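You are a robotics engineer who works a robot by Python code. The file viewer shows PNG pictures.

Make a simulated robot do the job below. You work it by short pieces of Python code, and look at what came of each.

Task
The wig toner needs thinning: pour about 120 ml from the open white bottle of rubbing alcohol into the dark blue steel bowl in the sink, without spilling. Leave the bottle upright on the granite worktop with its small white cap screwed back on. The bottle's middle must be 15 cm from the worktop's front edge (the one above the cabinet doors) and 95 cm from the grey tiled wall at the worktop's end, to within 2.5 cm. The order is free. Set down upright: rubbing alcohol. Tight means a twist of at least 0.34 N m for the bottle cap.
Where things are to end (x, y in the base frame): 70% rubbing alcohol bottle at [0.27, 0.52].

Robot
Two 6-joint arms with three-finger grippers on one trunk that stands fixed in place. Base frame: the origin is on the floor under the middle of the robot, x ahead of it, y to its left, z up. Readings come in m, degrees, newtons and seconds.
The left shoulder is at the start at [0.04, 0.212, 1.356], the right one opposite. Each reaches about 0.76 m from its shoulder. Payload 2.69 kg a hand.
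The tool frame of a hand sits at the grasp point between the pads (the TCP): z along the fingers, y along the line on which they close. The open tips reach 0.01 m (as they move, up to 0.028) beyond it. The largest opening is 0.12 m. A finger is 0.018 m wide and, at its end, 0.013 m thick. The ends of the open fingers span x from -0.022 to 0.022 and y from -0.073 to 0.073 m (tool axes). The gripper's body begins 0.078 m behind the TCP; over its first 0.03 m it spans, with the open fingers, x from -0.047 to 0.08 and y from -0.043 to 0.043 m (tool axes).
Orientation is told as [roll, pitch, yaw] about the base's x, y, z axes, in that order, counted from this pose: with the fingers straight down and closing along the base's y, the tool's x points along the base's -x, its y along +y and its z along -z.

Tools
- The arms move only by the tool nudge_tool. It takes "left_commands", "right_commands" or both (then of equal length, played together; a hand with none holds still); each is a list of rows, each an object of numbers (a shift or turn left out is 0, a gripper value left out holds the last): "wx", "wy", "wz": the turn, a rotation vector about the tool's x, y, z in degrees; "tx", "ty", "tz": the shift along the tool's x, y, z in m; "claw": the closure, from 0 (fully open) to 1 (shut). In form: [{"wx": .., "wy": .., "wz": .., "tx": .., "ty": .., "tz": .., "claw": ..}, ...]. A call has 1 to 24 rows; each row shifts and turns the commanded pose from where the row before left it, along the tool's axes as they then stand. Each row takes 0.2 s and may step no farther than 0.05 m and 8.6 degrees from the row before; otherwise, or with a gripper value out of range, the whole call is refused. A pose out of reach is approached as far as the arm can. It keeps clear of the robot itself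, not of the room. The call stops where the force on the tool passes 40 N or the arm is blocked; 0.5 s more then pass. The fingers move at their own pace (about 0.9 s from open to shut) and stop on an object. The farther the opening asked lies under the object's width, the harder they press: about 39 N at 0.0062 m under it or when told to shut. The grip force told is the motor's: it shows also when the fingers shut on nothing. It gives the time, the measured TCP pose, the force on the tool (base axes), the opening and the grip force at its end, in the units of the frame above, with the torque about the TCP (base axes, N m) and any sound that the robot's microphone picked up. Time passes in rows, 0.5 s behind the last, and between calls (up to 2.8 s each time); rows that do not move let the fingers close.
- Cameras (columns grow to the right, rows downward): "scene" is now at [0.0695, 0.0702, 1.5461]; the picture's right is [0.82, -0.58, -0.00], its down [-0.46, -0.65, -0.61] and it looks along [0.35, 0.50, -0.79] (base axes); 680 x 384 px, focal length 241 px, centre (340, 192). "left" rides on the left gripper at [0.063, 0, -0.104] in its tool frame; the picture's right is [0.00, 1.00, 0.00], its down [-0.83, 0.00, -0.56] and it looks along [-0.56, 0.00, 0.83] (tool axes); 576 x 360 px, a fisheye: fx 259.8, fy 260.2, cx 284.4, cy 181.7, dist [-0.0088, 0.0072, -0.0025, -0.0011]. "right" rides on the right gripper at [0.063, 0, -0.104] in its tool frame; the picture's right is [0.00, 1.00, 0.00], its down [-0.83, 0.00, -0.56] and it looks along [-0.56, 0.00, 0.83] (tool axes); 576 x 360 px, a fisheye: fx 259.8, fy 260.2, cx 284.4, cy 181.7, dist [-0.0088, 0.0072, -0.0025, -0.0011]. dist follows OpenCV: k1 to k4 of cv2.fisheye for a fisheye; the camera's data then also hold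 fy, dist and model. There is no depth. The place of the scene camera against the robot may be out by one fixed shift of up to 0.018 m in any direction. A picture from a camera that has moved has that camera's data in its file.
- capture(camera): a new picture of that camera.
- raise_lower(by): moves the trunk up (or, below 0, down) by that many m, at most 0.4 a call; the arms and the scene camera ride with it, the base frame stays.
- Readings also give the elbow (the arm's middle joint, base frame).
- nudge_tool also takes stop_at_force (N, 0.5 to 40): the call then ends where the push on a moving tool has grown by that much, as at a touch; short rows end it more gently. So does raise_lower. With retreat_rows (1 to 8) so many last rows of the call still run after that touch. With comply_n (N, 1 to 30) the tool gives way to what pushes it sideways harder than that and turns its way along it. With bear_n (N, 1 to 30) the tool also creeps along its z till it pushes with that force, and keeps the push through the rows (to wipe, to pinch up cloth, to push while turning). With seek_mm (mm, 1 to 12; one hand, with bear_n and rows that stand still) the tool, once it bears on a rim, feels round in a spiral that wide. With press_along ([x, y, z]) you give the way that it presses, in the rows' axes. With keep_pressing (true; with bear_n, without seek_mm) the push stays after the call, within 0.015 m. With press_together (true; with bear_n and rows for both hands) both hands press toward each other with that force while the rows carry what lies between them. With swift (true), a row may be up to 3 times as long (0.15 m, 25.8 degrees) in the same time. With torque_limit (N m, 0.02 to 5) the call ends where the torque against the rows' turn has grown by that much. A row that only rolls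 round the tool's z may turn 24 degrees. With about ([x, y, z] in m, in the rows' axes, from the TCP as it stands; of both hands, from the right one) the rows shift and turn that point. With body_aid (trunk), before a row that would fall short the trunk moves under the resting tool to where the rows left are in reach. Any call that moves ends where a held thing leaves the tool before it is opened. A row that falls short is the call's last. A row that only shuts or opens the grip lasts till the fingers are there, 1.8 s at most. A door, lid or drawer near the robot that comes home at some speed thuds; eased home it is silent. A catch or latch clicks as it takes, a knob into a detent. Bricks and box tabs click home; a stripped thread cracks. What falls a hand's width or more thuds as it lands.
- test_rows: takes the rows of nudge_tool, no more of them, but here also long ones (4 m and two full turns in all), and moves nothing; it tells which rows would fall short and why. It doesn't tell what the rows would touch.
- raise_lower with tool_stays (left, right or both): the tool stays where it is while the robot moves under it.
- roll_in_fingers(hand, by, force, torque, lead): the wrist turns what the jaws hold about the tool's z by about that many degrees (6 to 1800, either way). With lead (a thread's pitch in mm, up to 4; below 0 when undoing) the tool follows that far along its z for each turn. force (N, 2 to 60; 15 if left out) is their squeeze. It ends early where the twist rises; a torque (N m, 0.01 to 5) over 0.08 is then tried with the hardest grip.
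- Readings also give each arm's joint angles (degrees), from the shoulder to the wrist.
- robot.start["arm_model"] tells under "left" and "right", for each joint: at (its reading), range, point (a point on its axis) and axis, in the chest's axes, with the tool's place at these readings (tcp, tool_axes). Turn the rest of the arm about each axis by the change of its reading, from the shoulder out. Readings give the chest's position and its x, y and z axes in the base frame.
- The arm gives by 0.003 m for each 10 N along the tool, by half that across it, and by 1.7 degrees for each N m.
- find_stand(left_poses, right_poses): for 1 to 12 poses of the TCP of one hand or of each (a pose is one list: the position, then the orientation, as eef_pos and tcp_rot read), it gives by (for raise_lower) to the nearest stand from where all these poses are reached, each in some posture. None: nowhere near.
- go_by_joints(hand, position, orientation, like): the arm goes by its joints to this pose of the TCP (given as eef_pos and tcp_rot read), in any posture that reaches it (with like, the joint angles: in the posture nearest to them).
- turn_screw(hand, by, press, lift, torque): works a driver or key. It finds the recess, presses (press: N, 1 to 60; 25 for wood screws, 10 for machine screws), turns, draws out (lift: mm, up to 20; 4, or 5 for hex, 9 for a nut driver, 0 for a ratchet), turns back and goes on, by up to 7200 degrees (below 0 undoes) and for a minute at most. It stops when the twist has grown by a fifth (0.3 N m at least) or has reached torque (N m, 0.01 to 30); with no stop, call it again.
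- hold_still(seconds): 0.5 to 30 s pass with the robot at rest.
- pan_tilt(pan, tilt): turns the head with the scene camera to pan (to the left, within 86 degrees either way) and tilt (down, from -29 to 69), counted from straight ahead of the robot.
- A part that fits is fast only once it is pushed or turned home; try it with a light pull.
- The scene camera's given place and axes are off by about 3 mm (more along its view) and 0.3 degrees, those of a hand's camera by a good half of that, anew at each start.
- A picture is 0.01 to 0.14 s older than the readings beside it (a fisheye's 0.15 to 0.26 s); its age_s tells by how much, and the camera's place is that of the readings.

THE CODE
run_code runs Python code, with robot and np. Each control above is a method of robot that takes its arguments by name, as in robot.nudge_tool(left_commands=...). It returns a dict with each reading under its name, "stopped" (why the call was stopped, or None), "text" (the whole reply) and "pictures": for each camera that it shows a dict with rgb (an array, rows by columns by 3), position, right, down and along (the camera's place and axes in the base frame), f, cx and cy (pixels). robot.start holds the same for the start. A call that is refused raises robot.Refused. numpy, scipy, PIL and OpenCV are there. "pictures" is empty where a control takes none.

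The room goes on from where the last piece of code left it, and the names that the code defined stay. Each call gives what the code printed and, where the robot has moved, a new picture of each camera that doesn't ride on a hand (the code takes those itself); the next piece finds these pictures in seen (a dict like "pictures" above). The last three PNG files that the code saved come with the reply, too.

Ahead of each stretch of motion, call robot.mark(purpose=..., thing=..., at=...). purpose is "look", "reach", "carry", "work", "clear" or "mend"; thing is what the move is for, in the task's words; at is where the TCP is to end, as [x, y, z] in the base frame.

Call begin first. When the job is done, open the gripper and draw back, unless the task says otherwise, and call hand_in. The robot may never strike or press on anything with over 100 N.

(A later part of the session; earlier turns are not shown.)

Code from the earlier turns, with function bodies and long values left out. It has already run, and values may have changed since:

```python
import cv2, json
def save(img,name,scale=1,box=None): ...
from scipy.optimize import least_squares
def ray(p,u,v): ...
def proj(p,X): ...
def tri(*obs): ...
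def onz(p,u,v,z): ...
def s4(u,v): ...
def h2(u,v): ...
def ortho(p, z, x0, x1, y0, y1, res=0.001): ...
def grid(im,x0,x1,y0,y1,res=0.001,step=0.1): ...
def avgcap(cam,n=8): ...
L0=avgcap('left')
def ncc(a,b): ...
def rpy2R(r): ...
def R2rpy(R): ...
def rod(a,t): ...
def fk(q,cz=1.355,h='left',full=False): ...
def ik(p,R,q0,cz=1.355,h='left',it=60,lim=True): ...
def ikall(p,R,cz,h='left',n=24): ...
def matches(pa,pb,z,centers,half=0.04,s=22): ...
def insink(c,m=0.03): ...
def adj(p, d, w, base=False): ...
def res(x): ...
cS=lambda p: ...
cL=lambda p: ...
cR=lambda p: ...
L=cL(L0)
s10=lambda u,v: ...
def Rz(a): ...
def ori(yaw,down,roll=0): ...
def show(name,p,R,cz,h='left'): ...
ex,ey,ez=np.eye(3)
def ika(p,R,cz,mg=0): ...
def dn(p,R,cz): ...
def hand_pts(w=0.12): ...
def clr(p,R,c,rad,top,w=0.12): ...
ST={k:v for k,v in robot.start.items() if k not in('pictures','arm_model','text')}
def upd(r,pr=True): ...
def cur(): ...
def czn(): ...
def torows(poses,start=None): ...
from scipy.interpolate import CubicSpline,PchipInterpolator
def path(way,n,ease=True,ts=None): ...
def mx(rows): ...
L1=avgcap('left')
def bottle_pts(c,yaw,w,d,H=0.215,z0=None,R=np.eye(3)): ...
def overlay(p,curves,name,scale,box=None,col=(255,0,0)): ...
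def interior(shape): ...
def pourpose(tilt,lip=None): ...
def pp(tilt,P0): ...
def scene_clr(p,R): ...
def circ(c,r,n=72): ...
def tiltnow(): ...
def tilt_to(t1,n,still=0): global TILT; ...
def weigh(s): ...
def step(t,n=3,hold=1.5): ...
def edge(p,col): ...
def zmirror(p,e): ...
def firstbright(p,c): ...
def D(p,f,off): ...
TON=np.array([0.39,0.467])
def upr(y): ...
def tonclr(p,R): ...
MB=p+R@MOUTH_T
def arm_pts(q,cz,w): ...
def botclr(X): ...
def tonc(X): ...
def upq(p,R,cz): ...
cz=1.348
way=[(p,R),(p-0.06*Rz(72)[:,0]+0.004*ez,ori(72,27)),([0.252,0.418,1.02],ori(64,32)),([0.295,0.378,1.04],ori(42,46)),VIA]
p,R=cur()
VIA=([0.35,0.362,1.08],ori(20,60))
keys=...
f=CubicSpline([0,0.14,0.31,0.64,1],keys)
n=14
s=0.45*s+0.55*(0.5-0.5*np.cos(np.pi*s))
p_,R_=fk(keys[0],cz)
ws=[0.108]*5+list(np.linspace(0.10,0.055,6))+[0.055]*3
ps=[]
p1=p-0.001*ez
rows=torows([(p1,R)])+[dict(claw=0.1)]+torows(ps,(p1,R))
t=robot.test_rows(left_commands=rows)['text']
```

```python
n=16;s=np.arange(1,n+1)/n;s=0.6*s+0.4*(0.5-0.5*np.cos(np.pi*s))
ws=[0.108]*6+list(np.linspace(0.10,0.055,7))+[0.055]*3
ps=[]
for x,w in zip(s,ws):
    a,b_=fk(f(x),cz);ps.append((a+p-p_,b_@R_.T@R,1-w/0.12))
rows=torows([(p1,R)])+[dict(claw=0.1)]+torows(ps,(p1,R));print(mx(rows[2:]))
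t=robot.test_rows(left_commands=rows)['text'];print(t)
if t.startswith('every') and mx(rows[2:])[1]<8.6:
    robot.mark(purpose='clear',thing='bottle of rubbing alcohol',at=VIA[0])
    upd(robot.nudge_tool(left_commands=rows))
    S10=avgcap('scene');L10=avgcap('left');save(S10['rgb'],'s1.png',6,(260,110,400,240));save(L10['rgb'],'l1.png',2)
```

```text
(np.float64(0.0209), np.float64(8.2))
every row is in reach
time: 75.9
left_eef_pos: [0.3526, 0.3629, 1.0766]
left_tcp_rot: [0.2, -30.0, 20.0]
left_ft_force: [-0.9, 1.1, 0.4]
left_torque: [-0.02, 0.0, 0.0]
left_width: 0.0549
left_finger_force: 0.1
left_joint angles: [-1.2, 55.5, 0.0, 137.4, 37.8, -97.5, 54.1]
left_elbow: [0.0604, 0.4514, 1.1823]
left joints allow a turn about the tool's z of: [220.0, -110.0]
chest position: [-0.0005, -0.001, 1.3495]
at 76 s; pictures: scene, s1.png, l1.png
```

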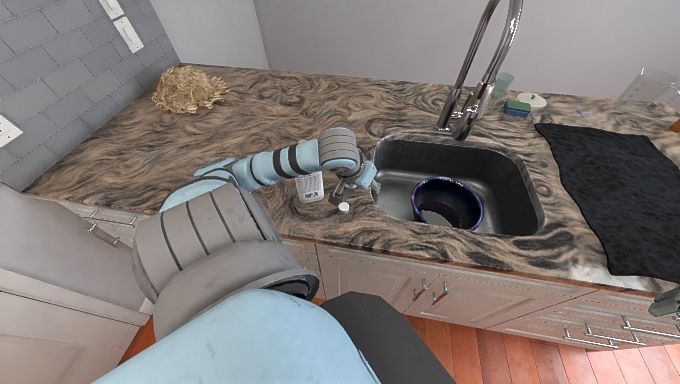

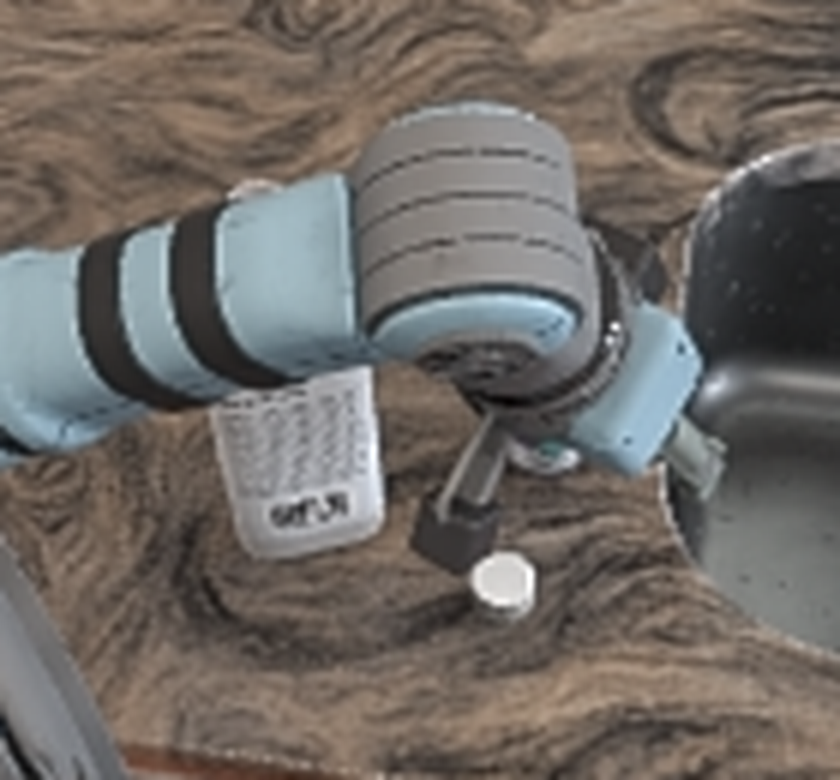

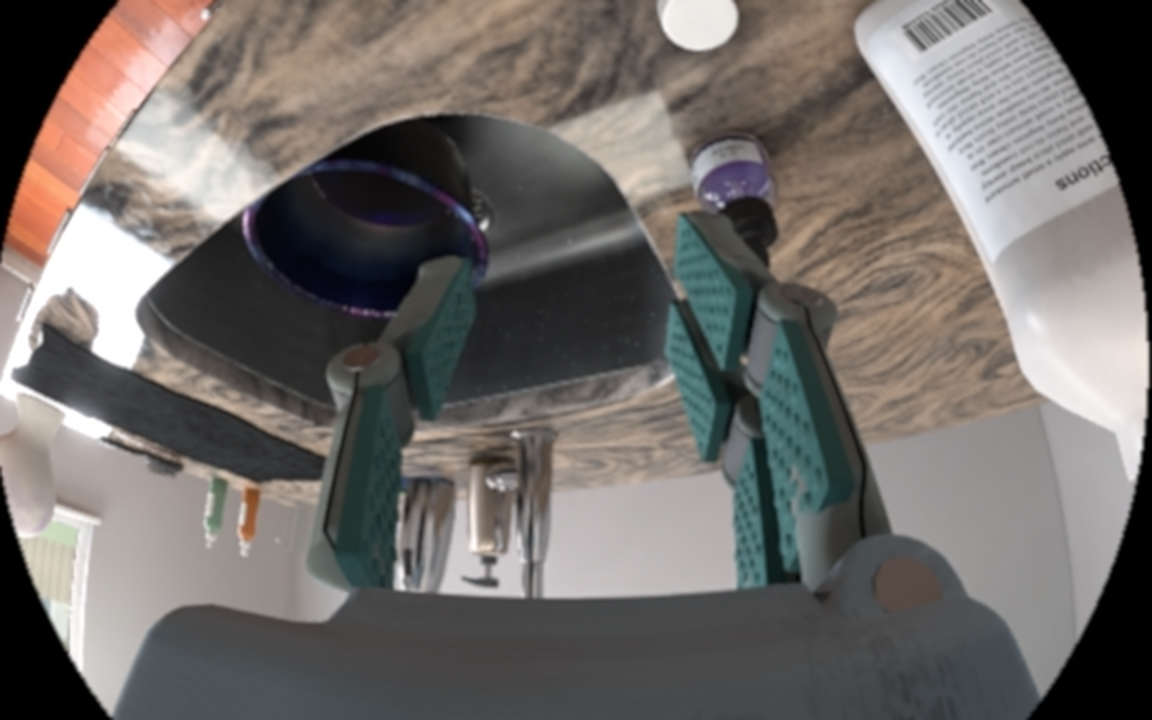

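```python
B_=(np.array([0.325,0.402,1.19]),ori(30,90));qb=upq(*B_,cz);qa=np.array(ST['left_joint angles'])
c=min(botclr(arm_pts(qa+(qb-qa)*s,cz,0.055)) for s in np.linspace(0,1,21));print(c)
assert c>0.02
robot.mark(purpose='reach',thing='small white cap',at=[0.322,0.41,0.943])
upd(robot.go_by_joints(hand='left',position=B_[0].tolist(),orientation=R2rpy(B_[1]).tolist(),like=qb.tolist()))
S11=avgcap('scene');L11=avgcap('left');P11=cur();save(S11['rgb'],'s1.png',6,(260,110,400,240));save(L11['rgb'],'l1.png',2)
```

```text
0.02423325247930345
time: 78.1
left_eef_pos: [0.326, 0.4026, 1.19]
left_tcp_rot: [0.2, -0.1, 29.9]
left_ft_force: [0.3, 0.6, 0.1]
left_torque: [-0.02, 0.06, 0.02]
left_width: 0.0549
left_finger_force: 0.0
left_joint angles: [-14.7, 124.9, 0.0, 111.7, 117.7, -63.9, 49.7]
left_elbow: [0.1072, 0.4515, 1.5028]
chest position: [-0.0007, -0.0008, 1.3493]
at 78 s; pictures: scene, s1.png, l1.png
```

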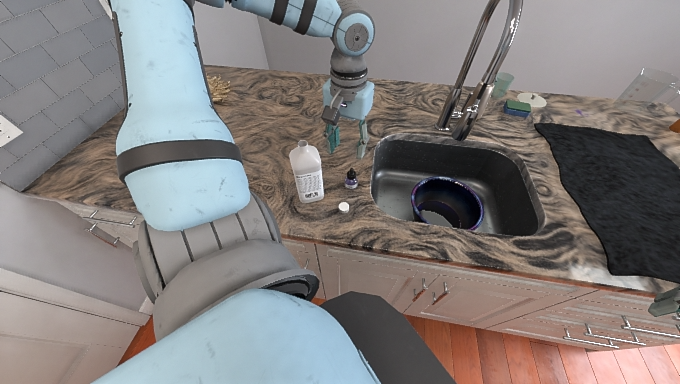

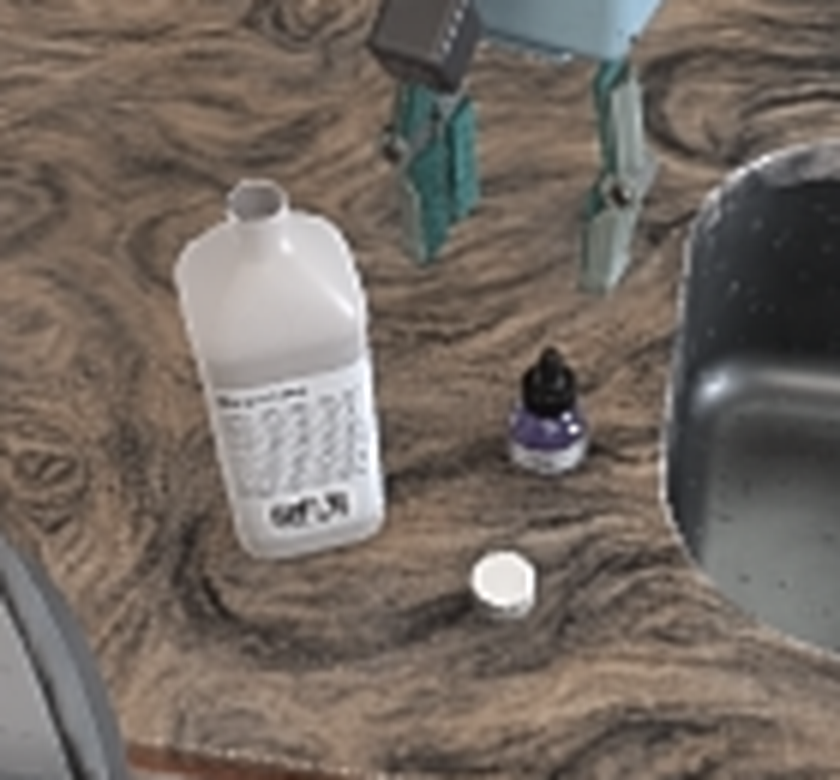

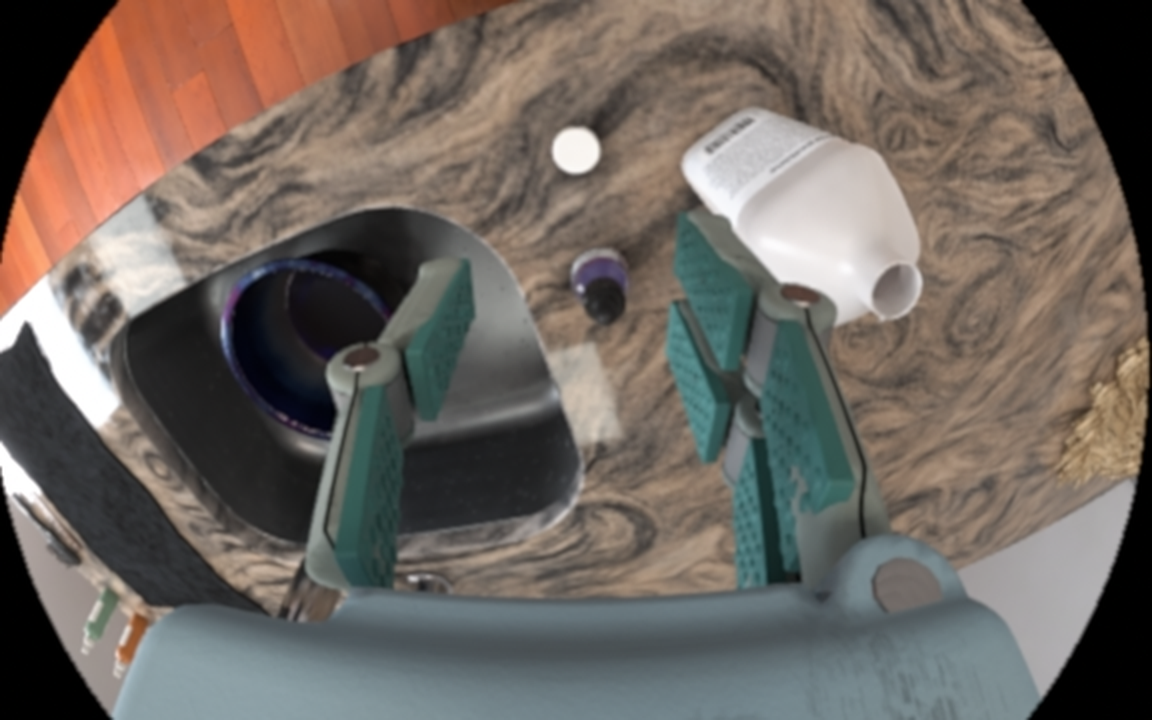

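```python
s6=lambda u,v:(260+(u+.5)/6-.5,110+(v+.5)/6-.5)
print('mouth',tri((cS(S11),*s6(258,201)),(cL(L11),*h2(897,291))))
print('cap',tri((cS(S11),*s6(504,579)),(cL(L11),*h2(576,150)),(L,*h2(624,105)),(cL(L10),*h2(701,17))))
def toolcam(pic,pose):
    q=dict(pic);p,R=pose;q['position']=R.T@(pic['position']-p)
    for k in('right','down','along'): q[k]=R.T@pic[k]
    return q
TC=toolcam(cL(L11),P11);print({k:TC[k] for k in('position','right','down','along')})
def ony(p,u,v,y):
    o,d=ray(p,u,v);return o+d*(y-o[1])/d[1]
for uv,y in(((469,259),-.0275),((476,308),-.0275),((436,418),-.0275),((678,215),.0275),((675,275),.0275),((669,302),.0275),((665,352),.0275)): print(ony(TC,*h2(*uv),y))
q=np.array(ST['left_joint angles']);print([botclr(arm_pts(q,z,0.055)).round(3) for z in(1.3,1.25,1.2,1.16)],tonc(arm_pts(q,1.16,0.055)))
upd(robot.raise_lower(by=-0.19));print(ST['right_eef_pos'],ST['right_ft_force'])
S12=avgcap('scene');L12=avgcap('left');P12=cur();save(L12['rgb'],'l1.png',2);save(L12['rgb'],'l2.png',10,(250,70,330,150));save(L11['rgb'],'l3.png',16,(425,120,475,170))
```

```text
mouth (array([0.2711, 0.5237, 1.128 ]), [0.0007, 0.0007])
cap (array([0.3235, 0.4099, 0.9309]), [0.0009, 0.0022, 0.0014, 0.0002])
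{'position': array([ 0.0631,  0.0009, -0.1029]), 'right': array([-0.0043,  1.    ,  0.0005]), 'down': array([-0.8304, -0.0032, -0.5572]), 'along': array([-0.5571, -0.0028,  0.8304])}
[ 0.0087 -0.0275  0.031 ]
[-0.0085 -0.0275  0.034 ]
[-0.0055 -0.0275 -0.0209]
[0.0251 0.0275 0.0194]
[0.0099 0.0275 0.0168]
[0.     0.0275 0.0209]
[-0.0149  0.0275  0.0193]
[np.float64(0.057), np.float64(0.04), np.float64(0.029), np.float64(0.029)] 0.05163448409054085
time: 81.0
left_eef_pos: [0.3251, 0.4014, 0.9994]
left_tcp_rot: [0.1, -0.2, 29.8]
left_ft_force: [0.4, 0.2, -0.6]
left_torque: [-0.02, -0.04, 0.01]
left_width: 0.0549
left_finger_force: 0.0
left_joint angles: [-14.6, 124.9, 0.0, 111.7, 117.7, -64.0, 49.6]
left_elbow: [0.1095, 0.455, 1.3136]
chest position: [0.0011, -0.0005, 1.1572]
[0.5531, -0.2112, 0.9383] [0.2, -0.3, -0.3]
at 81 s; pictures: scene, l1.png, l2.png, l3.png
```

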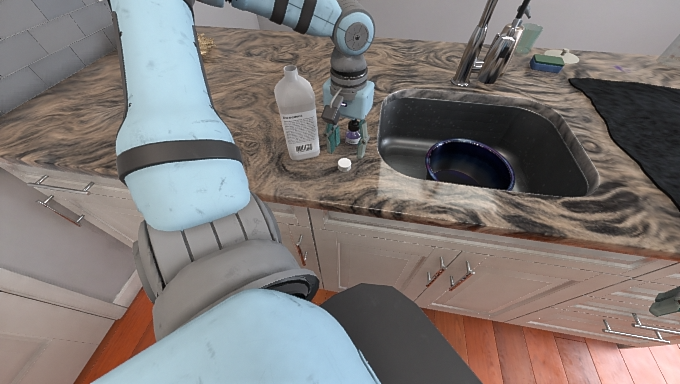

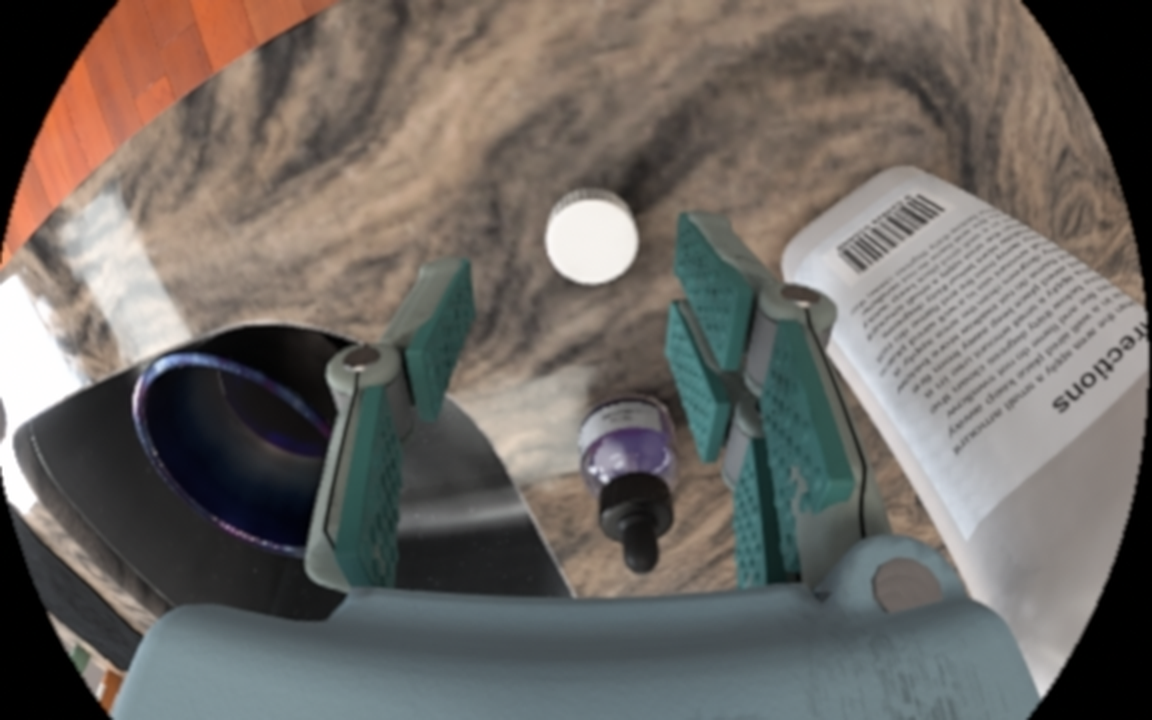

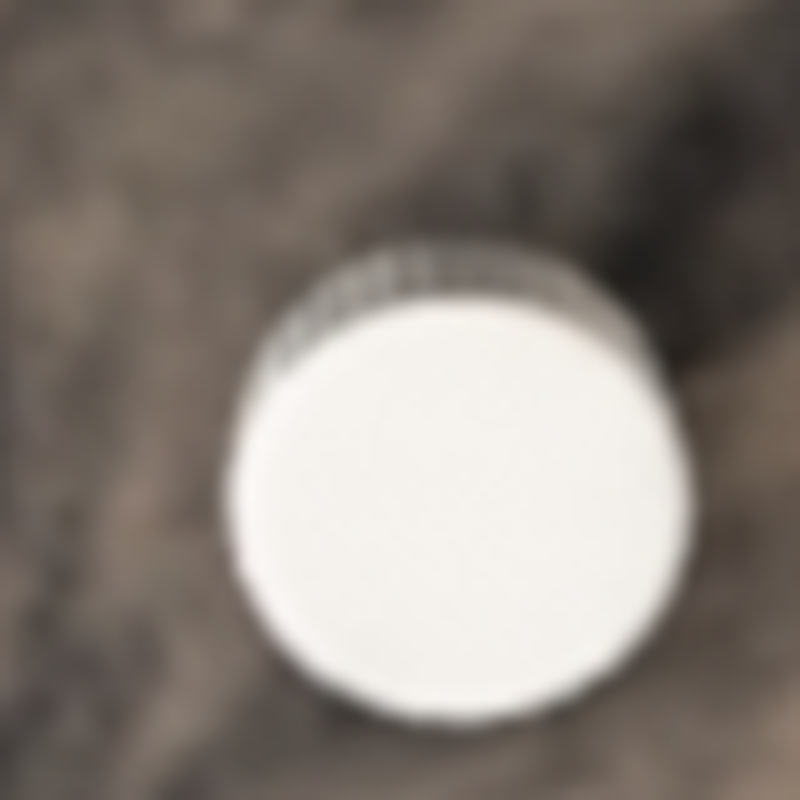

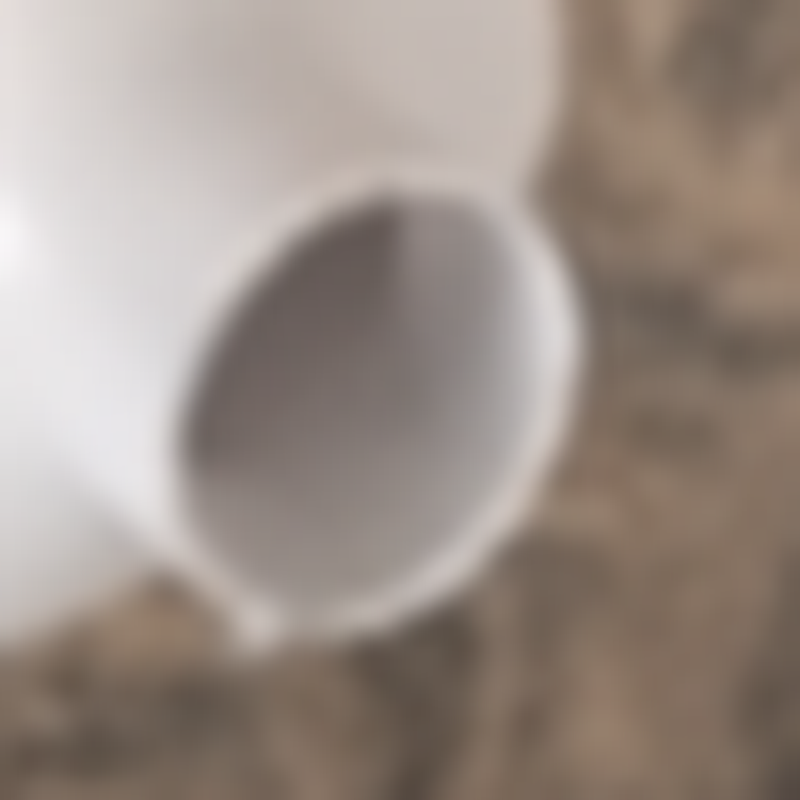

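```python
def blob(p,uv,thr=190,sc=8,half=45):
    u0,v0=int(uv[0])-half,max(int(uv[1])-half,0);g=p['rgb'][v0:v0+2*half,u0:u0+2*half].mean(2).astype(np.float32)
    g=cv2.resize(g,None,fx=sc,fy=sc,interpolation=cv2.INTER_CUBIC);n,lab=cv2.connectedComponents((g>thr).astype(np.uint8))
    m=(lab==lab[int((uv[1]-v0)*sc),int((uv[0]-u0)*sc)]).astype(np.uint8);c=max(cv2.findContours(m,cv2.RETR_EXTERNAL,cv2.CHAIN_APPROX_NONE)[0],key=len)[:,0]
    return ((c+.5)/sc-.5+[u0,v0])[::max(len(c)//60,1)]
def fitc(p,uvs,z):
    X=np.array([onz(p,*uv,z)[:2] for uv in uvs]);return least_squares(lambda x:np.linalg.norm(X-x[:2],axis=1)-x[2],np.r_[X.mean(0),0.015],loss='soft_l1',f_scale=0.0002).x
for z in(0.927,0.931,0.935):
    print(z,[fitc(cL(p),blob(p,uv,200),z) for p,uv in((L0,(312,52)),(L11,(288,75)),(L12,(296,121)))])
cs2=[(x,y) for x in np.arange(0.24,0.5,0.02) for y in np.arange(0.2,0.5,0.02) if x+y>0.61 and not insink((x,y),0.02) and np.hypot(x-.323,y-.41)>0.045 and np.hypot(x-.39,y-.467)>0.06]
for pa,pb in((L11,L12),(L10,L12),(L10,L11)):
    ms=matches(cL(pa),cL(pb),0.916,cs2,0.02,10);Z=[tri((cL(pa),*m[0]),(cL(pb),*m[1]))[0][2] for m in ms];print(len(Z),np.median(Z),np.std(Z))
z10=lambda u,v:(250+(u+.5)/10-.5,70+(v+.5)/10-.5)
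a=onz(cL(L12),*z10(455,297),0.931);print(a,[onz(cL(L12),*z10(452,238),z) for z in(0.918,0.915,0.912)])
save(S12['rgb'],'s1.png',12,(315,110,385,185))
save(L12['rgb'],'l2.png',6,(195,95,385,240));save(L1['rgb'],'l3.png',4,(105,110,485,265))
```

```text
0.927 [array([0.3226, 0.4104, 0.0157]), array([0.3266, 0.4094, 0.0159]), array([0.3246, 0.4107, 0.016 ])]
0.931 [array([0.3223, 0.41  , 0.0156]), array([0.326 , 0.409 , 0.0157]), array([0.3233, 0.4098, 0.0156])]
0.935 [array([0.3219, 0.4096, 0.0154]), array([0.3254, 0.4086, 0.0156]), array([0.3221, 0.4089, 0.0153])]
31 0.9050733369673334 0.011480219715132755
4 0.9167827043040537 0.0009492521252809354
13 0.9070498766112045 0.0032571296648280204
[0.3098 0.4017 0.931 ] [array([0.309 , 0.4015, 0.918 ]), array([0.3096, 0.402 , 0.915 ]), array([0.3102, 0.4025, 0.912 ])]
at 81 s; pictures: s1.png, l2.png, l3.png
```

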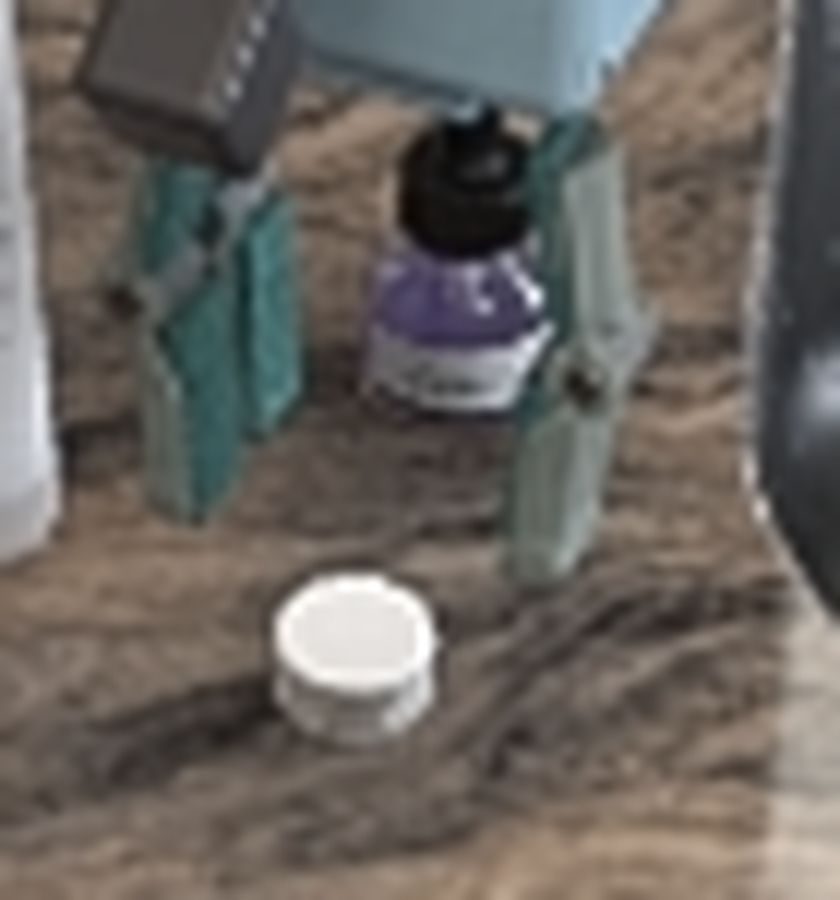

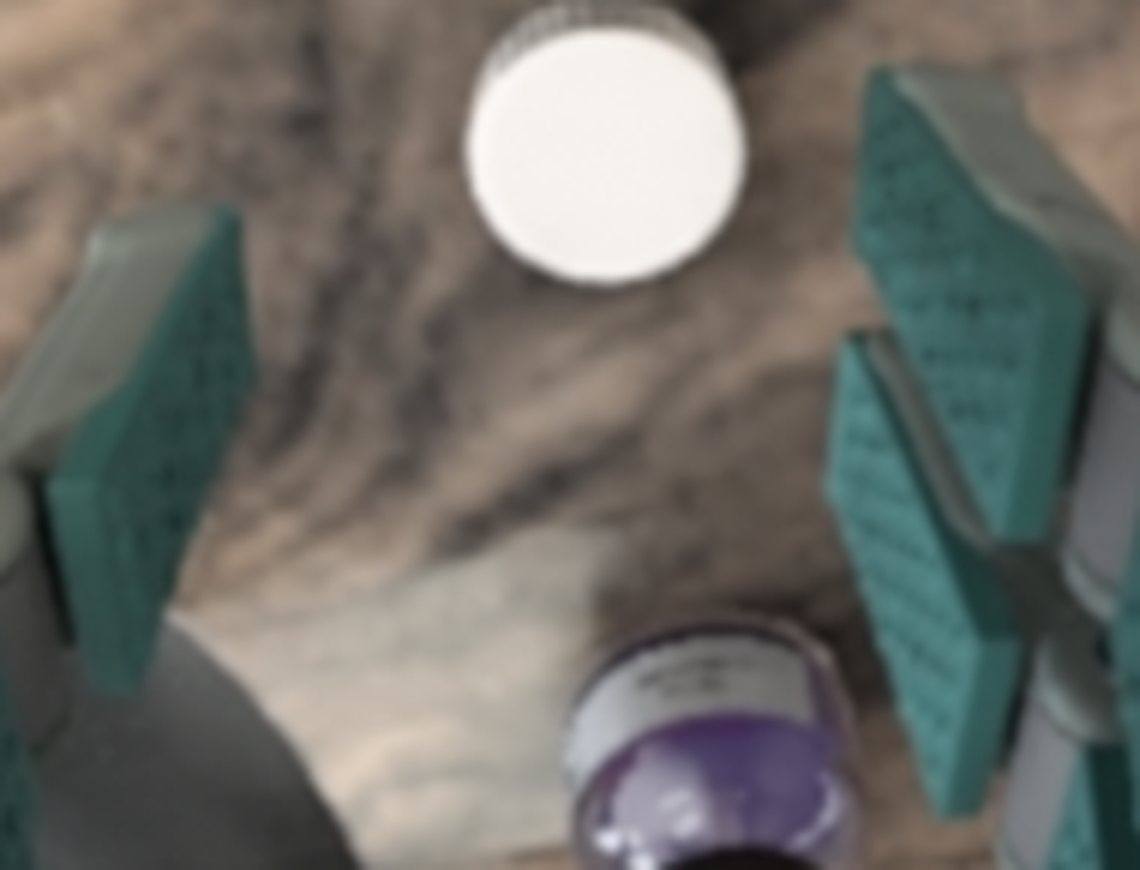

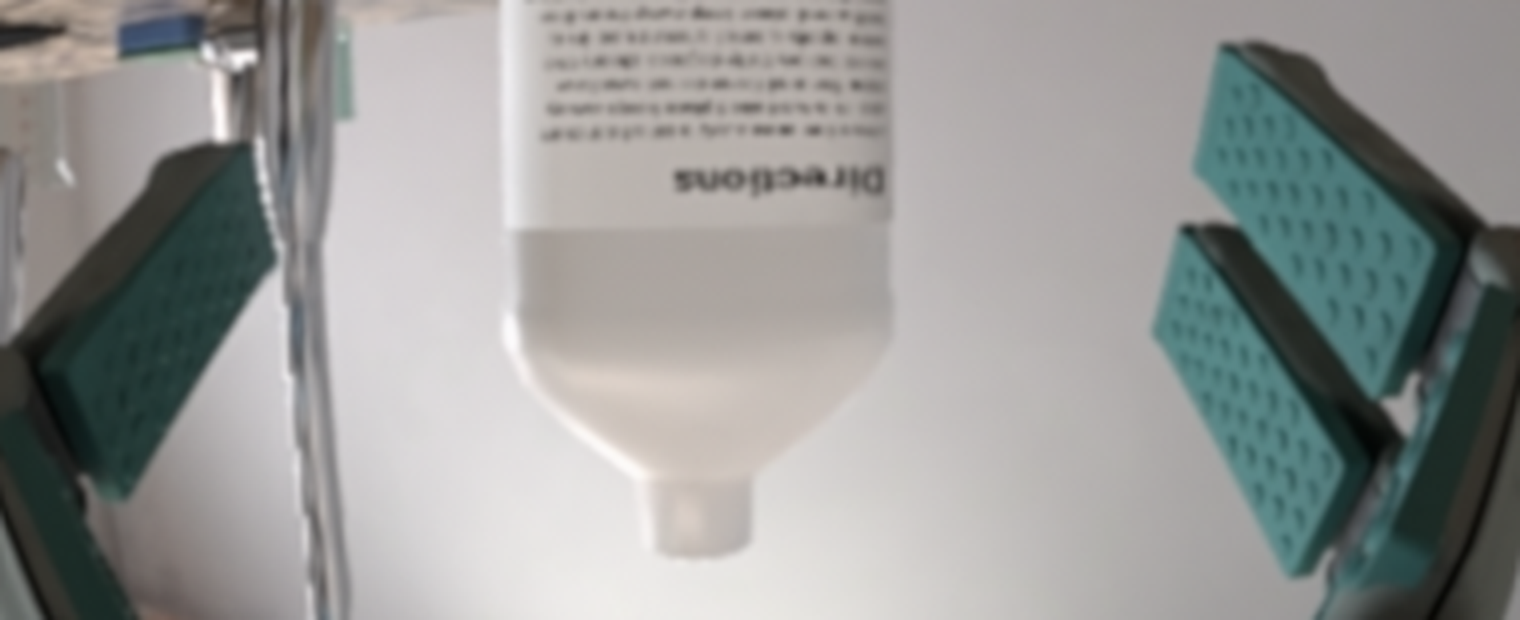

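```python
z6=lambda u,v:(195+(u+.5)/6-.5,95+(v+.5)/6-.5);z4=lambda u,v:(105+(u+.5)/4-.5,110+(v+.5)/4-.5)
TC0=toolcam(L12,P12)
obs=[(0,.009,-1,z6(238,205)),(0,-.009,-1,z6(259,372)),(0,.022,1,z6(868,66)),(0,.004,1,z6(852,250)),(0,-.004,1,z6(840,333)),(0,-.022,1,z6(824,492)),
     (1,.009,-1,z4(251,143)),(1,-.009,-1,z4(279,258)),(1,.022,1,z4(1222,45)),(1,.004,1,z4(1193,172)),(1,-.004,1,z4(1181,226)),(1,-.022,1,z4(1150,331))]
def rf(x):
    c=adj(TC0,x[:3],x[3:6]);o=[]
    for k,xx,sg,uv in obs: o+=list((proj(c,[xx,sg*((0.02745,0.06)[k]+x[8]),x[6+k]])-uv)/0.5)
    return np.r_[o,x[:3]/0.002,x[3:6]/0.003,(x[7]-0.010)/0.001,x[8]/0.001]
so=least_squares(rf,np.r_[np.zeros(6),0.025,0.01,0],x_scale=0.001);print(so.x,so.fun.round(1))
CF=so.x;cL2=lambda p:adj(p,CF[:3],CF[3:6])
for z in(0.927,0.931,0.935):
    print(z,[fitc(cL2(p),blob(p,uv,200),z) for p,uv in((L0,(312,52)),(L11,(288,75)),(L12,(296,121)))])
for pa,pb in((L11,L12),(L10,L12),(L10,L11),(L0,L12),(L0,L10)):
    ms=matches(cL2(pa),cL2(pb),0.916,cs2,0.02,10);Z=[tri((cL2(pa),*m[0]),(cL2(pb),*m[1]))[0][2] for m in ms];print(len(Z),np.median(Z),np.std(Z))
s12=lambda u,v:(315+(u+.5)/12-.5,110+(v+.5)/12-.5)
print(tri((cS(S12),*s12(355,632)),(cL2(L12),*z10(459,510))))
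tip=tri((cS(S12),*s12(200,526)),(cL2(L12),*z6(868,66)));print(tip,P12[1].T@(tip[0]-P12[0]))
```

```text
[-0.001  -0.001   0.0024 -0.001   0.0004 -0.0018  0.0273  0.0094  0.0004] [ 0.4 -0.8 -0.7  1.8  0.1 -0.6  0.   0.4  1.5 -1.4  1.1 -0.7 -0.1 -1.   0.4  1.2 -1.3 -0.8 -0.6  0.3 -1.  -0.1  0.2  1.9 -0.5 -0.5  1.2 -0.3  0.1 -0.6 -0.6
  0.4]
0.927 [array([0.3229, 0.4087, 0.0157]), array([0.3276, 0.4082, 0.0159]), array([0.3253, 0.4095, 0.0159])]
0.931 [array([0.3226, 0.4083, 0.0155]), array([0.327 , 0.4078, 0.0157]), array([0.3241, 0.4086, 0.0155])]
0.935 [array([0.3222, 0.4079, 0.0154]), array([0.3264, 0.4074, 0.0155]), array([0.3229, 0.4077, 0.0151])]
30 0.9032295594605637 0.012583022136140461
4 0.9161164651433931 0.0012514757360847489
13 0.9074768607391842 0.0030872212734475383
25 0.9164412840245184 0.005644265975716978
12 0.9215992518647589 0.0010009406399168772
(array([0.3226, 0.4088, 0.9323]), [0.0009, 0.0009])
(array([0.2911, 0.4151, 0.9734]), [0.0013, 0.0013]) [0.0228 0.0288 0.0259]
at 81 s; pictures: none, as the robot has not moved
```

```python
CAP=np.array([0.3235,0.409]);RC=ori(30,90)
ps=path([cur(),(np.r_[CAP,0.951],RC)],5);ps=[(a,b_,1-0.048/0.12) for a,b_ in ps]
robot.mark(purpose='reach',thing='small white cap',at=[0.3235,0.409,0.946])
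upd(robot.nudge_tool(left_commands=torows(ps)))
S13=avgcap('scene');L13=avgcap('left');P13=cur()
T13=toolcam(cL2(L13),P13);uv=proj(cL2(L13),np.r_[CAP,0.932]);b13=blob(L13,uv,190)
for z in(0.017,0.019,0.021): print(z,fitc(T13,b13,z))
save(S13['rgb'],'s1.png',12,(315,110,385,185));save(L13['rgb'],'l2.png',6,(195,95,385,240))
```

```text
time: 82.5
left_eef_pos: [0.3233, 0.41, 0.9498]
left_tcp_rot: [0.1, 0.1, 30.1]
left_ft_force: [-0.9, 0.7, 0.0]
left_torque: [0.0, -0.01, 0.0]
left_width: 0.0478
left_finger_force: 0.0
left_joint angles: [-21.4, 120.4, 0.0, 112.2, 110.4, -59.1, 52.5]
left_elbow: [0.1168, 0.4645, 1.2881]
left joints allow a turn about the tool's z of: [220.0, -120.0]
chest position: [0.0014, -0.0004, 1.1572]
0.017 [ 0.0015 -0.0012  0.0143]
0.019 [ 0.0005 -0.0012  0.0146]
0.021 [-0.0005 -0.0012  0.0148]
at 82 s; pictures: scene, s1.png, l2.png
```

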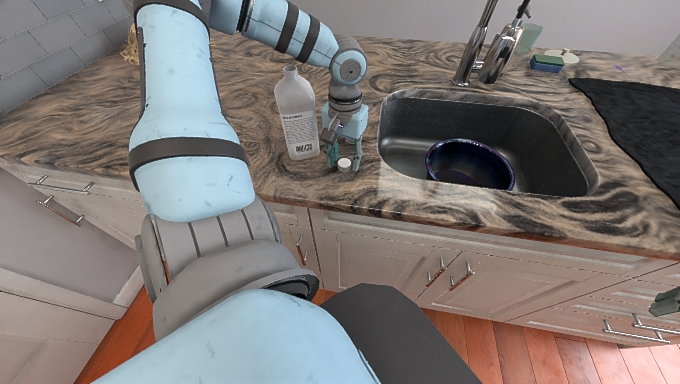

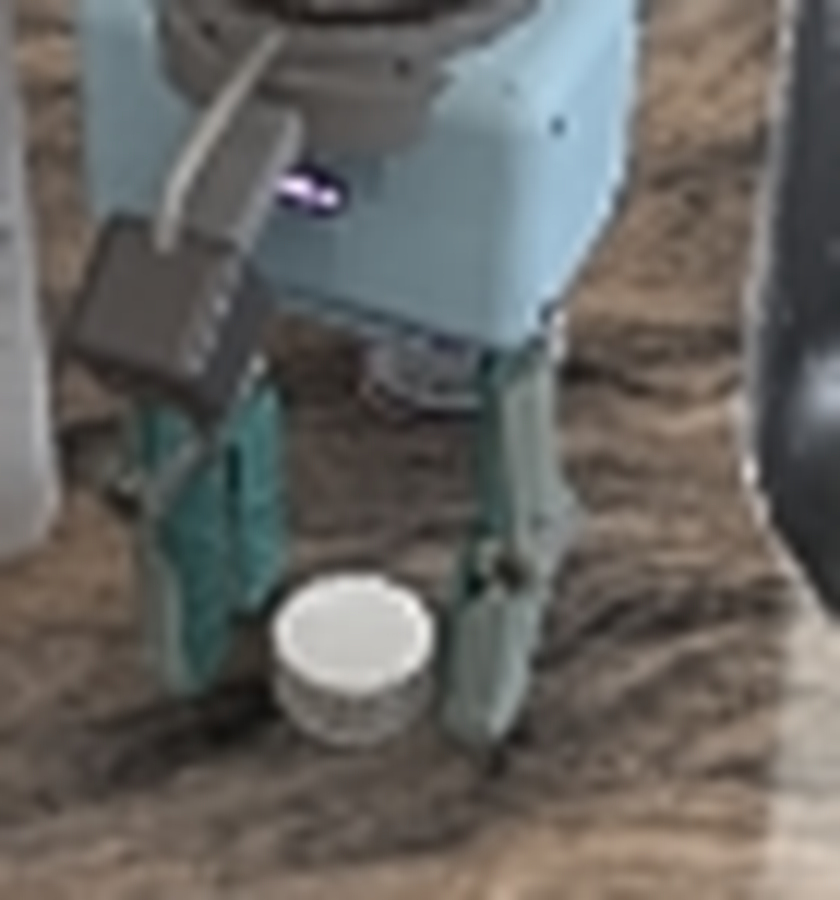

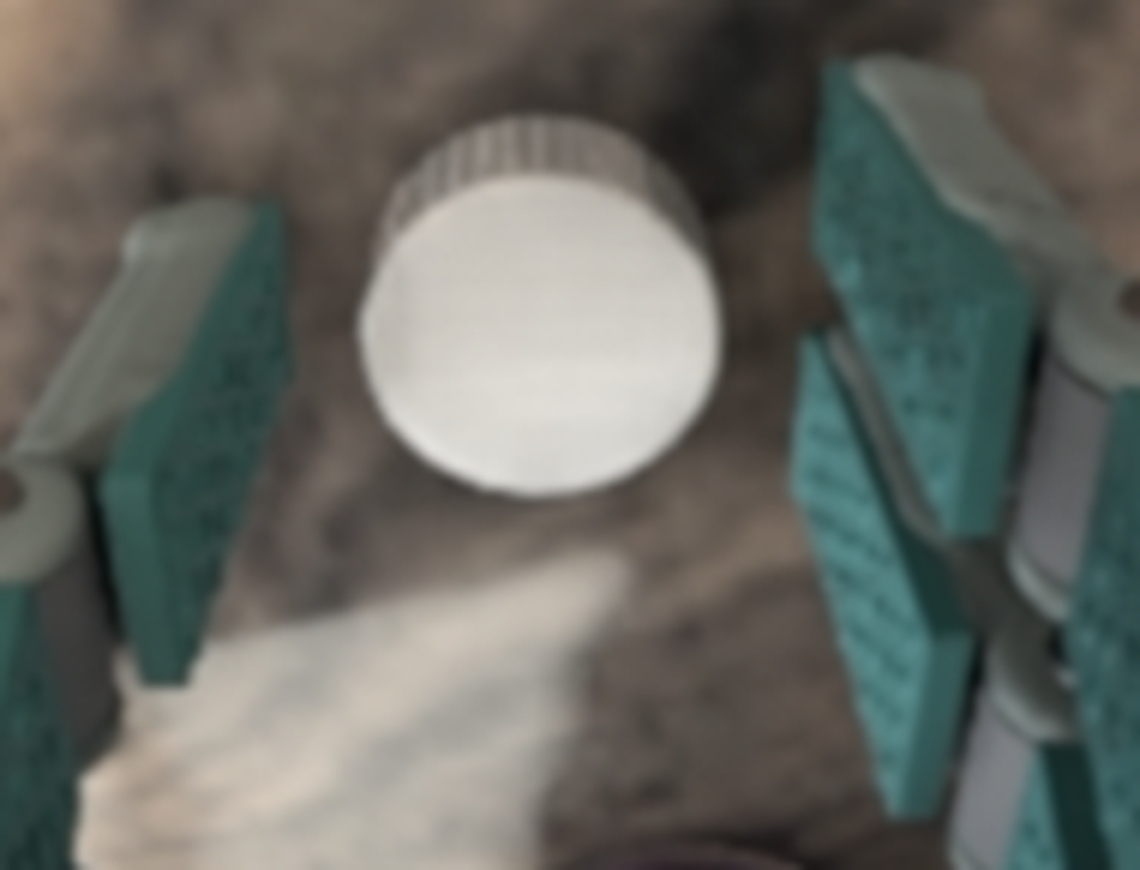

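```python
r=upd(robot.nudge_tool(left_commands=[dict(tx=0.0003,ty=-0.001,tz=0.0025),dict(tz=0.002)],stop_at_force=3))
rows=([dict(tz=-0.0015)] if r['stopped'] else [])+[dict(claw=0.86)]
upd(robot.nudge_tool(left_commands=rows))
S14=avgcap('scene');L14=avgcap('left');P14=cur()
T14=toolcam(cL2(L14),P14);b14=blob(L14,(285,153),150)
for z in(0.012,0.014,0.016): print(z,fitc(T14,b14,z))
save(S14['rgb'],'s1.png',12,(315,110,385,185));save(L14['rgb'],'l2.png',6,(195,95,385,240))
```

```text
time: 83.3
left_eef_pos: [0.3247, 0.4081, 0.9466]
left_tcp_rot: [0.1, 0.0, 30.1]
left_ft_force: [0.5, 0.0, 0.2]
left_torque: [-0.02, -0.02, -0.04]
left_width: 0.0478
left_finger_force: 0.1
left_joint angles: [-22.5, 120.8, 0.0, 112.2, 110.3, -58.0, 52.7]
left_elbow: [0.1245, 0.4621, 1.285]
left joints allow a turn about the tool's z of: [220.0, -120.0]
chest position: [0.0012, -0.0004, 1.1572]
time: 83.8
left_eef_pos: [0.3249, 0.4083, 0.9464]
left_tcp_rot: [0.1, 0.0, 30.1]
left_ft_force: [0.0, 0.2, -0.6]
left_mean force: [0.18, 0.12, 0.09]
left_torque: [-0.01, -0.03, 0.03]
left_width: 0.0318
left_finger_force: 38.9
left_joint angles: [-22.6, 120.9, 0.0, 112.2, 110.4, -57.9, 52.7]
left_elbow: [0.1245, 0.4621, 1.285]
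left joints allow a turn about the tool's z of: [220.0, -120.0]
chest position: [0.0013, -0.0004, 1.1572]
0.012 [ 0.0008 -0.0008  0.0153]
0.014 [-0.0002 -0.0008  0.0155]
0.016 [-0.0013 -0.0008  0.0158]
at 84 s; pictures: scene, s1.png, l2.png
```

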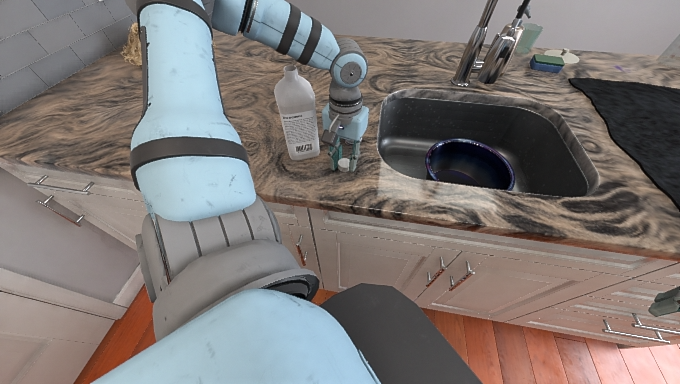

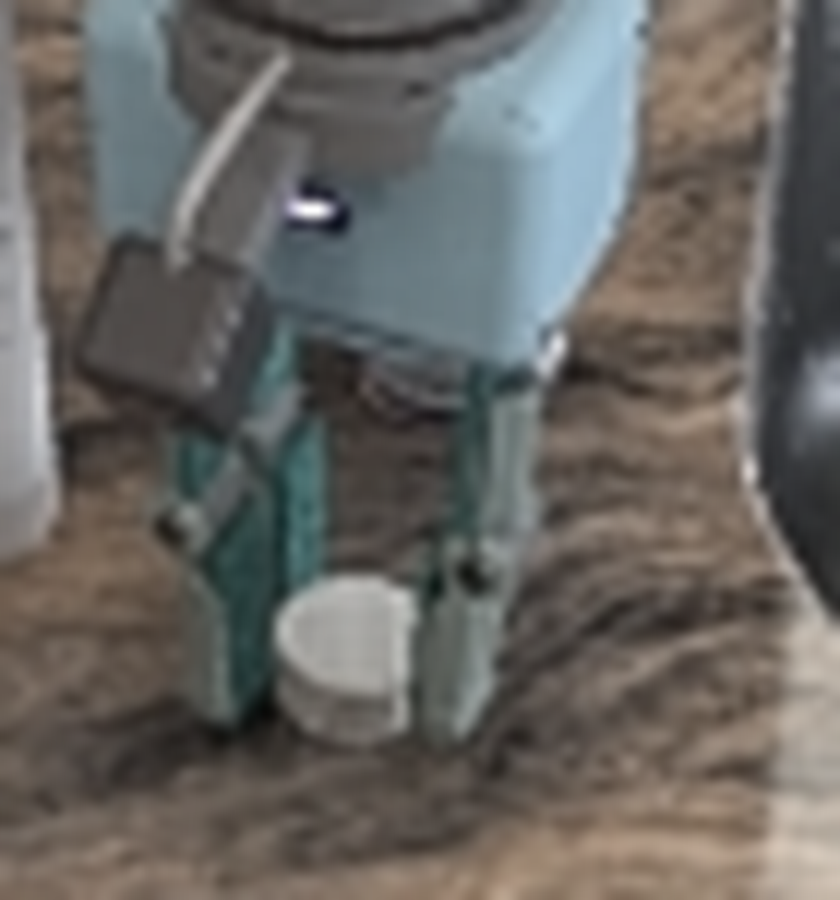

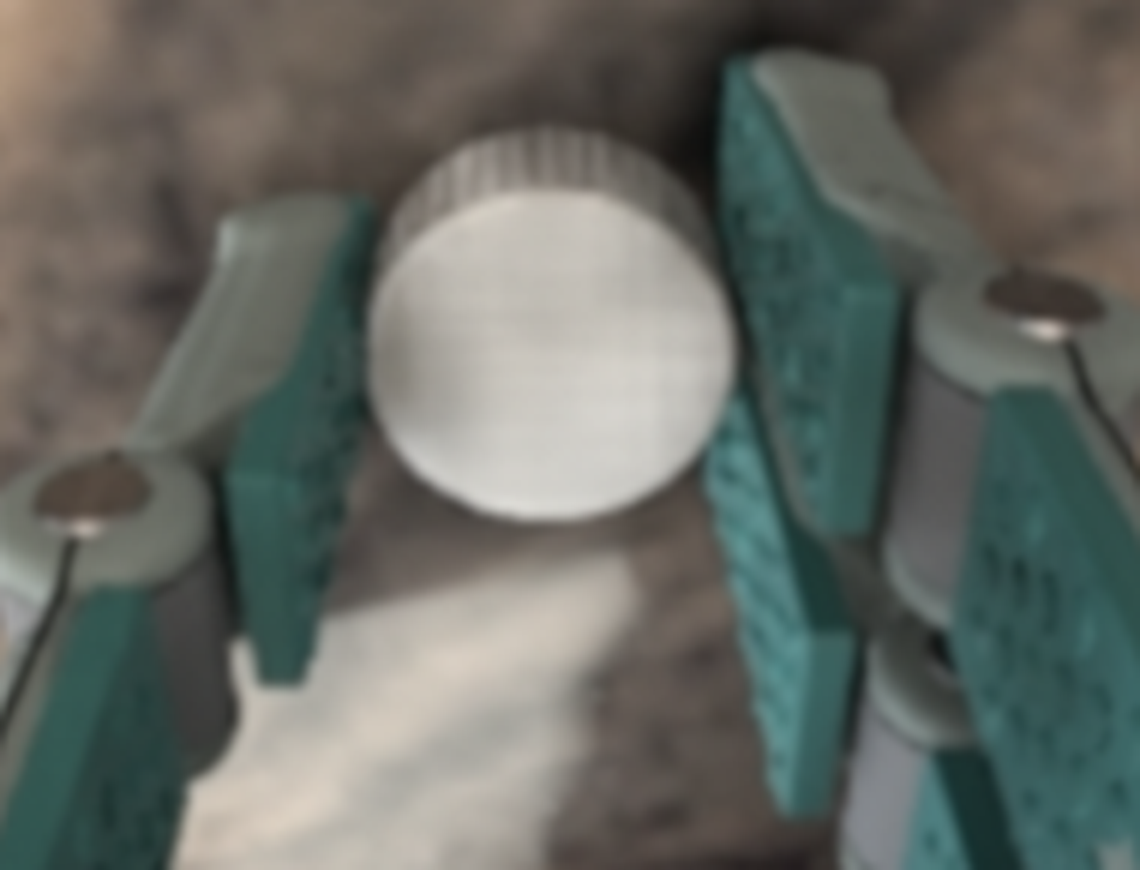

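```python
MB=np.array([0.2712,0.5228,1.129]);p,R=cur();YS=170
n=23
zs=PchipInterpolator([0,1,4,10,16,23],[p[2],p[2]+0.012,1.03,1.15,1.192,1.192])(np.arange(1,n+1))
fs=PchipInterpolator([0,9,12,20,23],[0,0,0.12,0.93,1])(np.arange(1,n+1))
ys=np.interp(np.arange(1,n+1),[0,3,5,20,22,23],[30,30,39,162,169,YS])
ps=[(np.r_[p[:2]+(MB[:2]-p[:2])*a,z],ori(y,90)) for a,z,y in zip(fs,zs,ys)]
qq=[upq(*x,czn()) for x in ps];print([float(botclr(arm_pts(q,czn(),0.032)).round(3)) for q in qq],qq[-1])
rows=torows(ps);t=robot.test_rows(left_commands=rows)['text'];print(mx(rows),t)
if t.startswith('every'):
    robot.mark(purpose='carry',thing='small white cap',at=[0.271,0.523,1.155])
    upd(robot.nudge_tool(left_commands=rows))
    S15=avgcap('scene');L15=avgcap('left');P15=cur()
    save(S15['rgb'],'s1.png',12,(255,25,325,100));save(L15['rgb'],'l2.png',6,(195,55,385,215))
```

```text
[0.031, 0.031, 0.031, 0.034, 0.032, 0.034, 0.04, 0.043, 0.054, 0.063, 0.07, 0.073, 0.073, 0.068, 0.061, 0.053, 0.05, 0.05, 0.05, 0.05, 0.051, 0.051, 0.051] [   3.6597  127.6328    0.       72.3466  125.3829 -104.2183  155.6555]
(np.float64(0.0262), np.float64(8.2)) every row is in reach
time: 88.7
left_eef_pos: [0.2694, 0.5238, 1.1919]
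left_tcp_rot: [0.2, 0.1, 170.1]
left_ft_force: [0.2, 0.6, 0.9]
left_torque: [0.01, 0.02, 0.02]
left_width: 0.0318
left_finger_force: 39.1
left_joint angles: [3.9, 127.3, 0.0, 71.9, 125.1, -104.6, 155.3]
left_elbow: [0.0577, 0.4441, 1.3359]
left joints allow a turn about the tool's z of: [320.0, -10.0]
chest position: [0.0013, -0.0002, 1.1572]
at 89 s; pictures: scene, s1.png, l2.png
```

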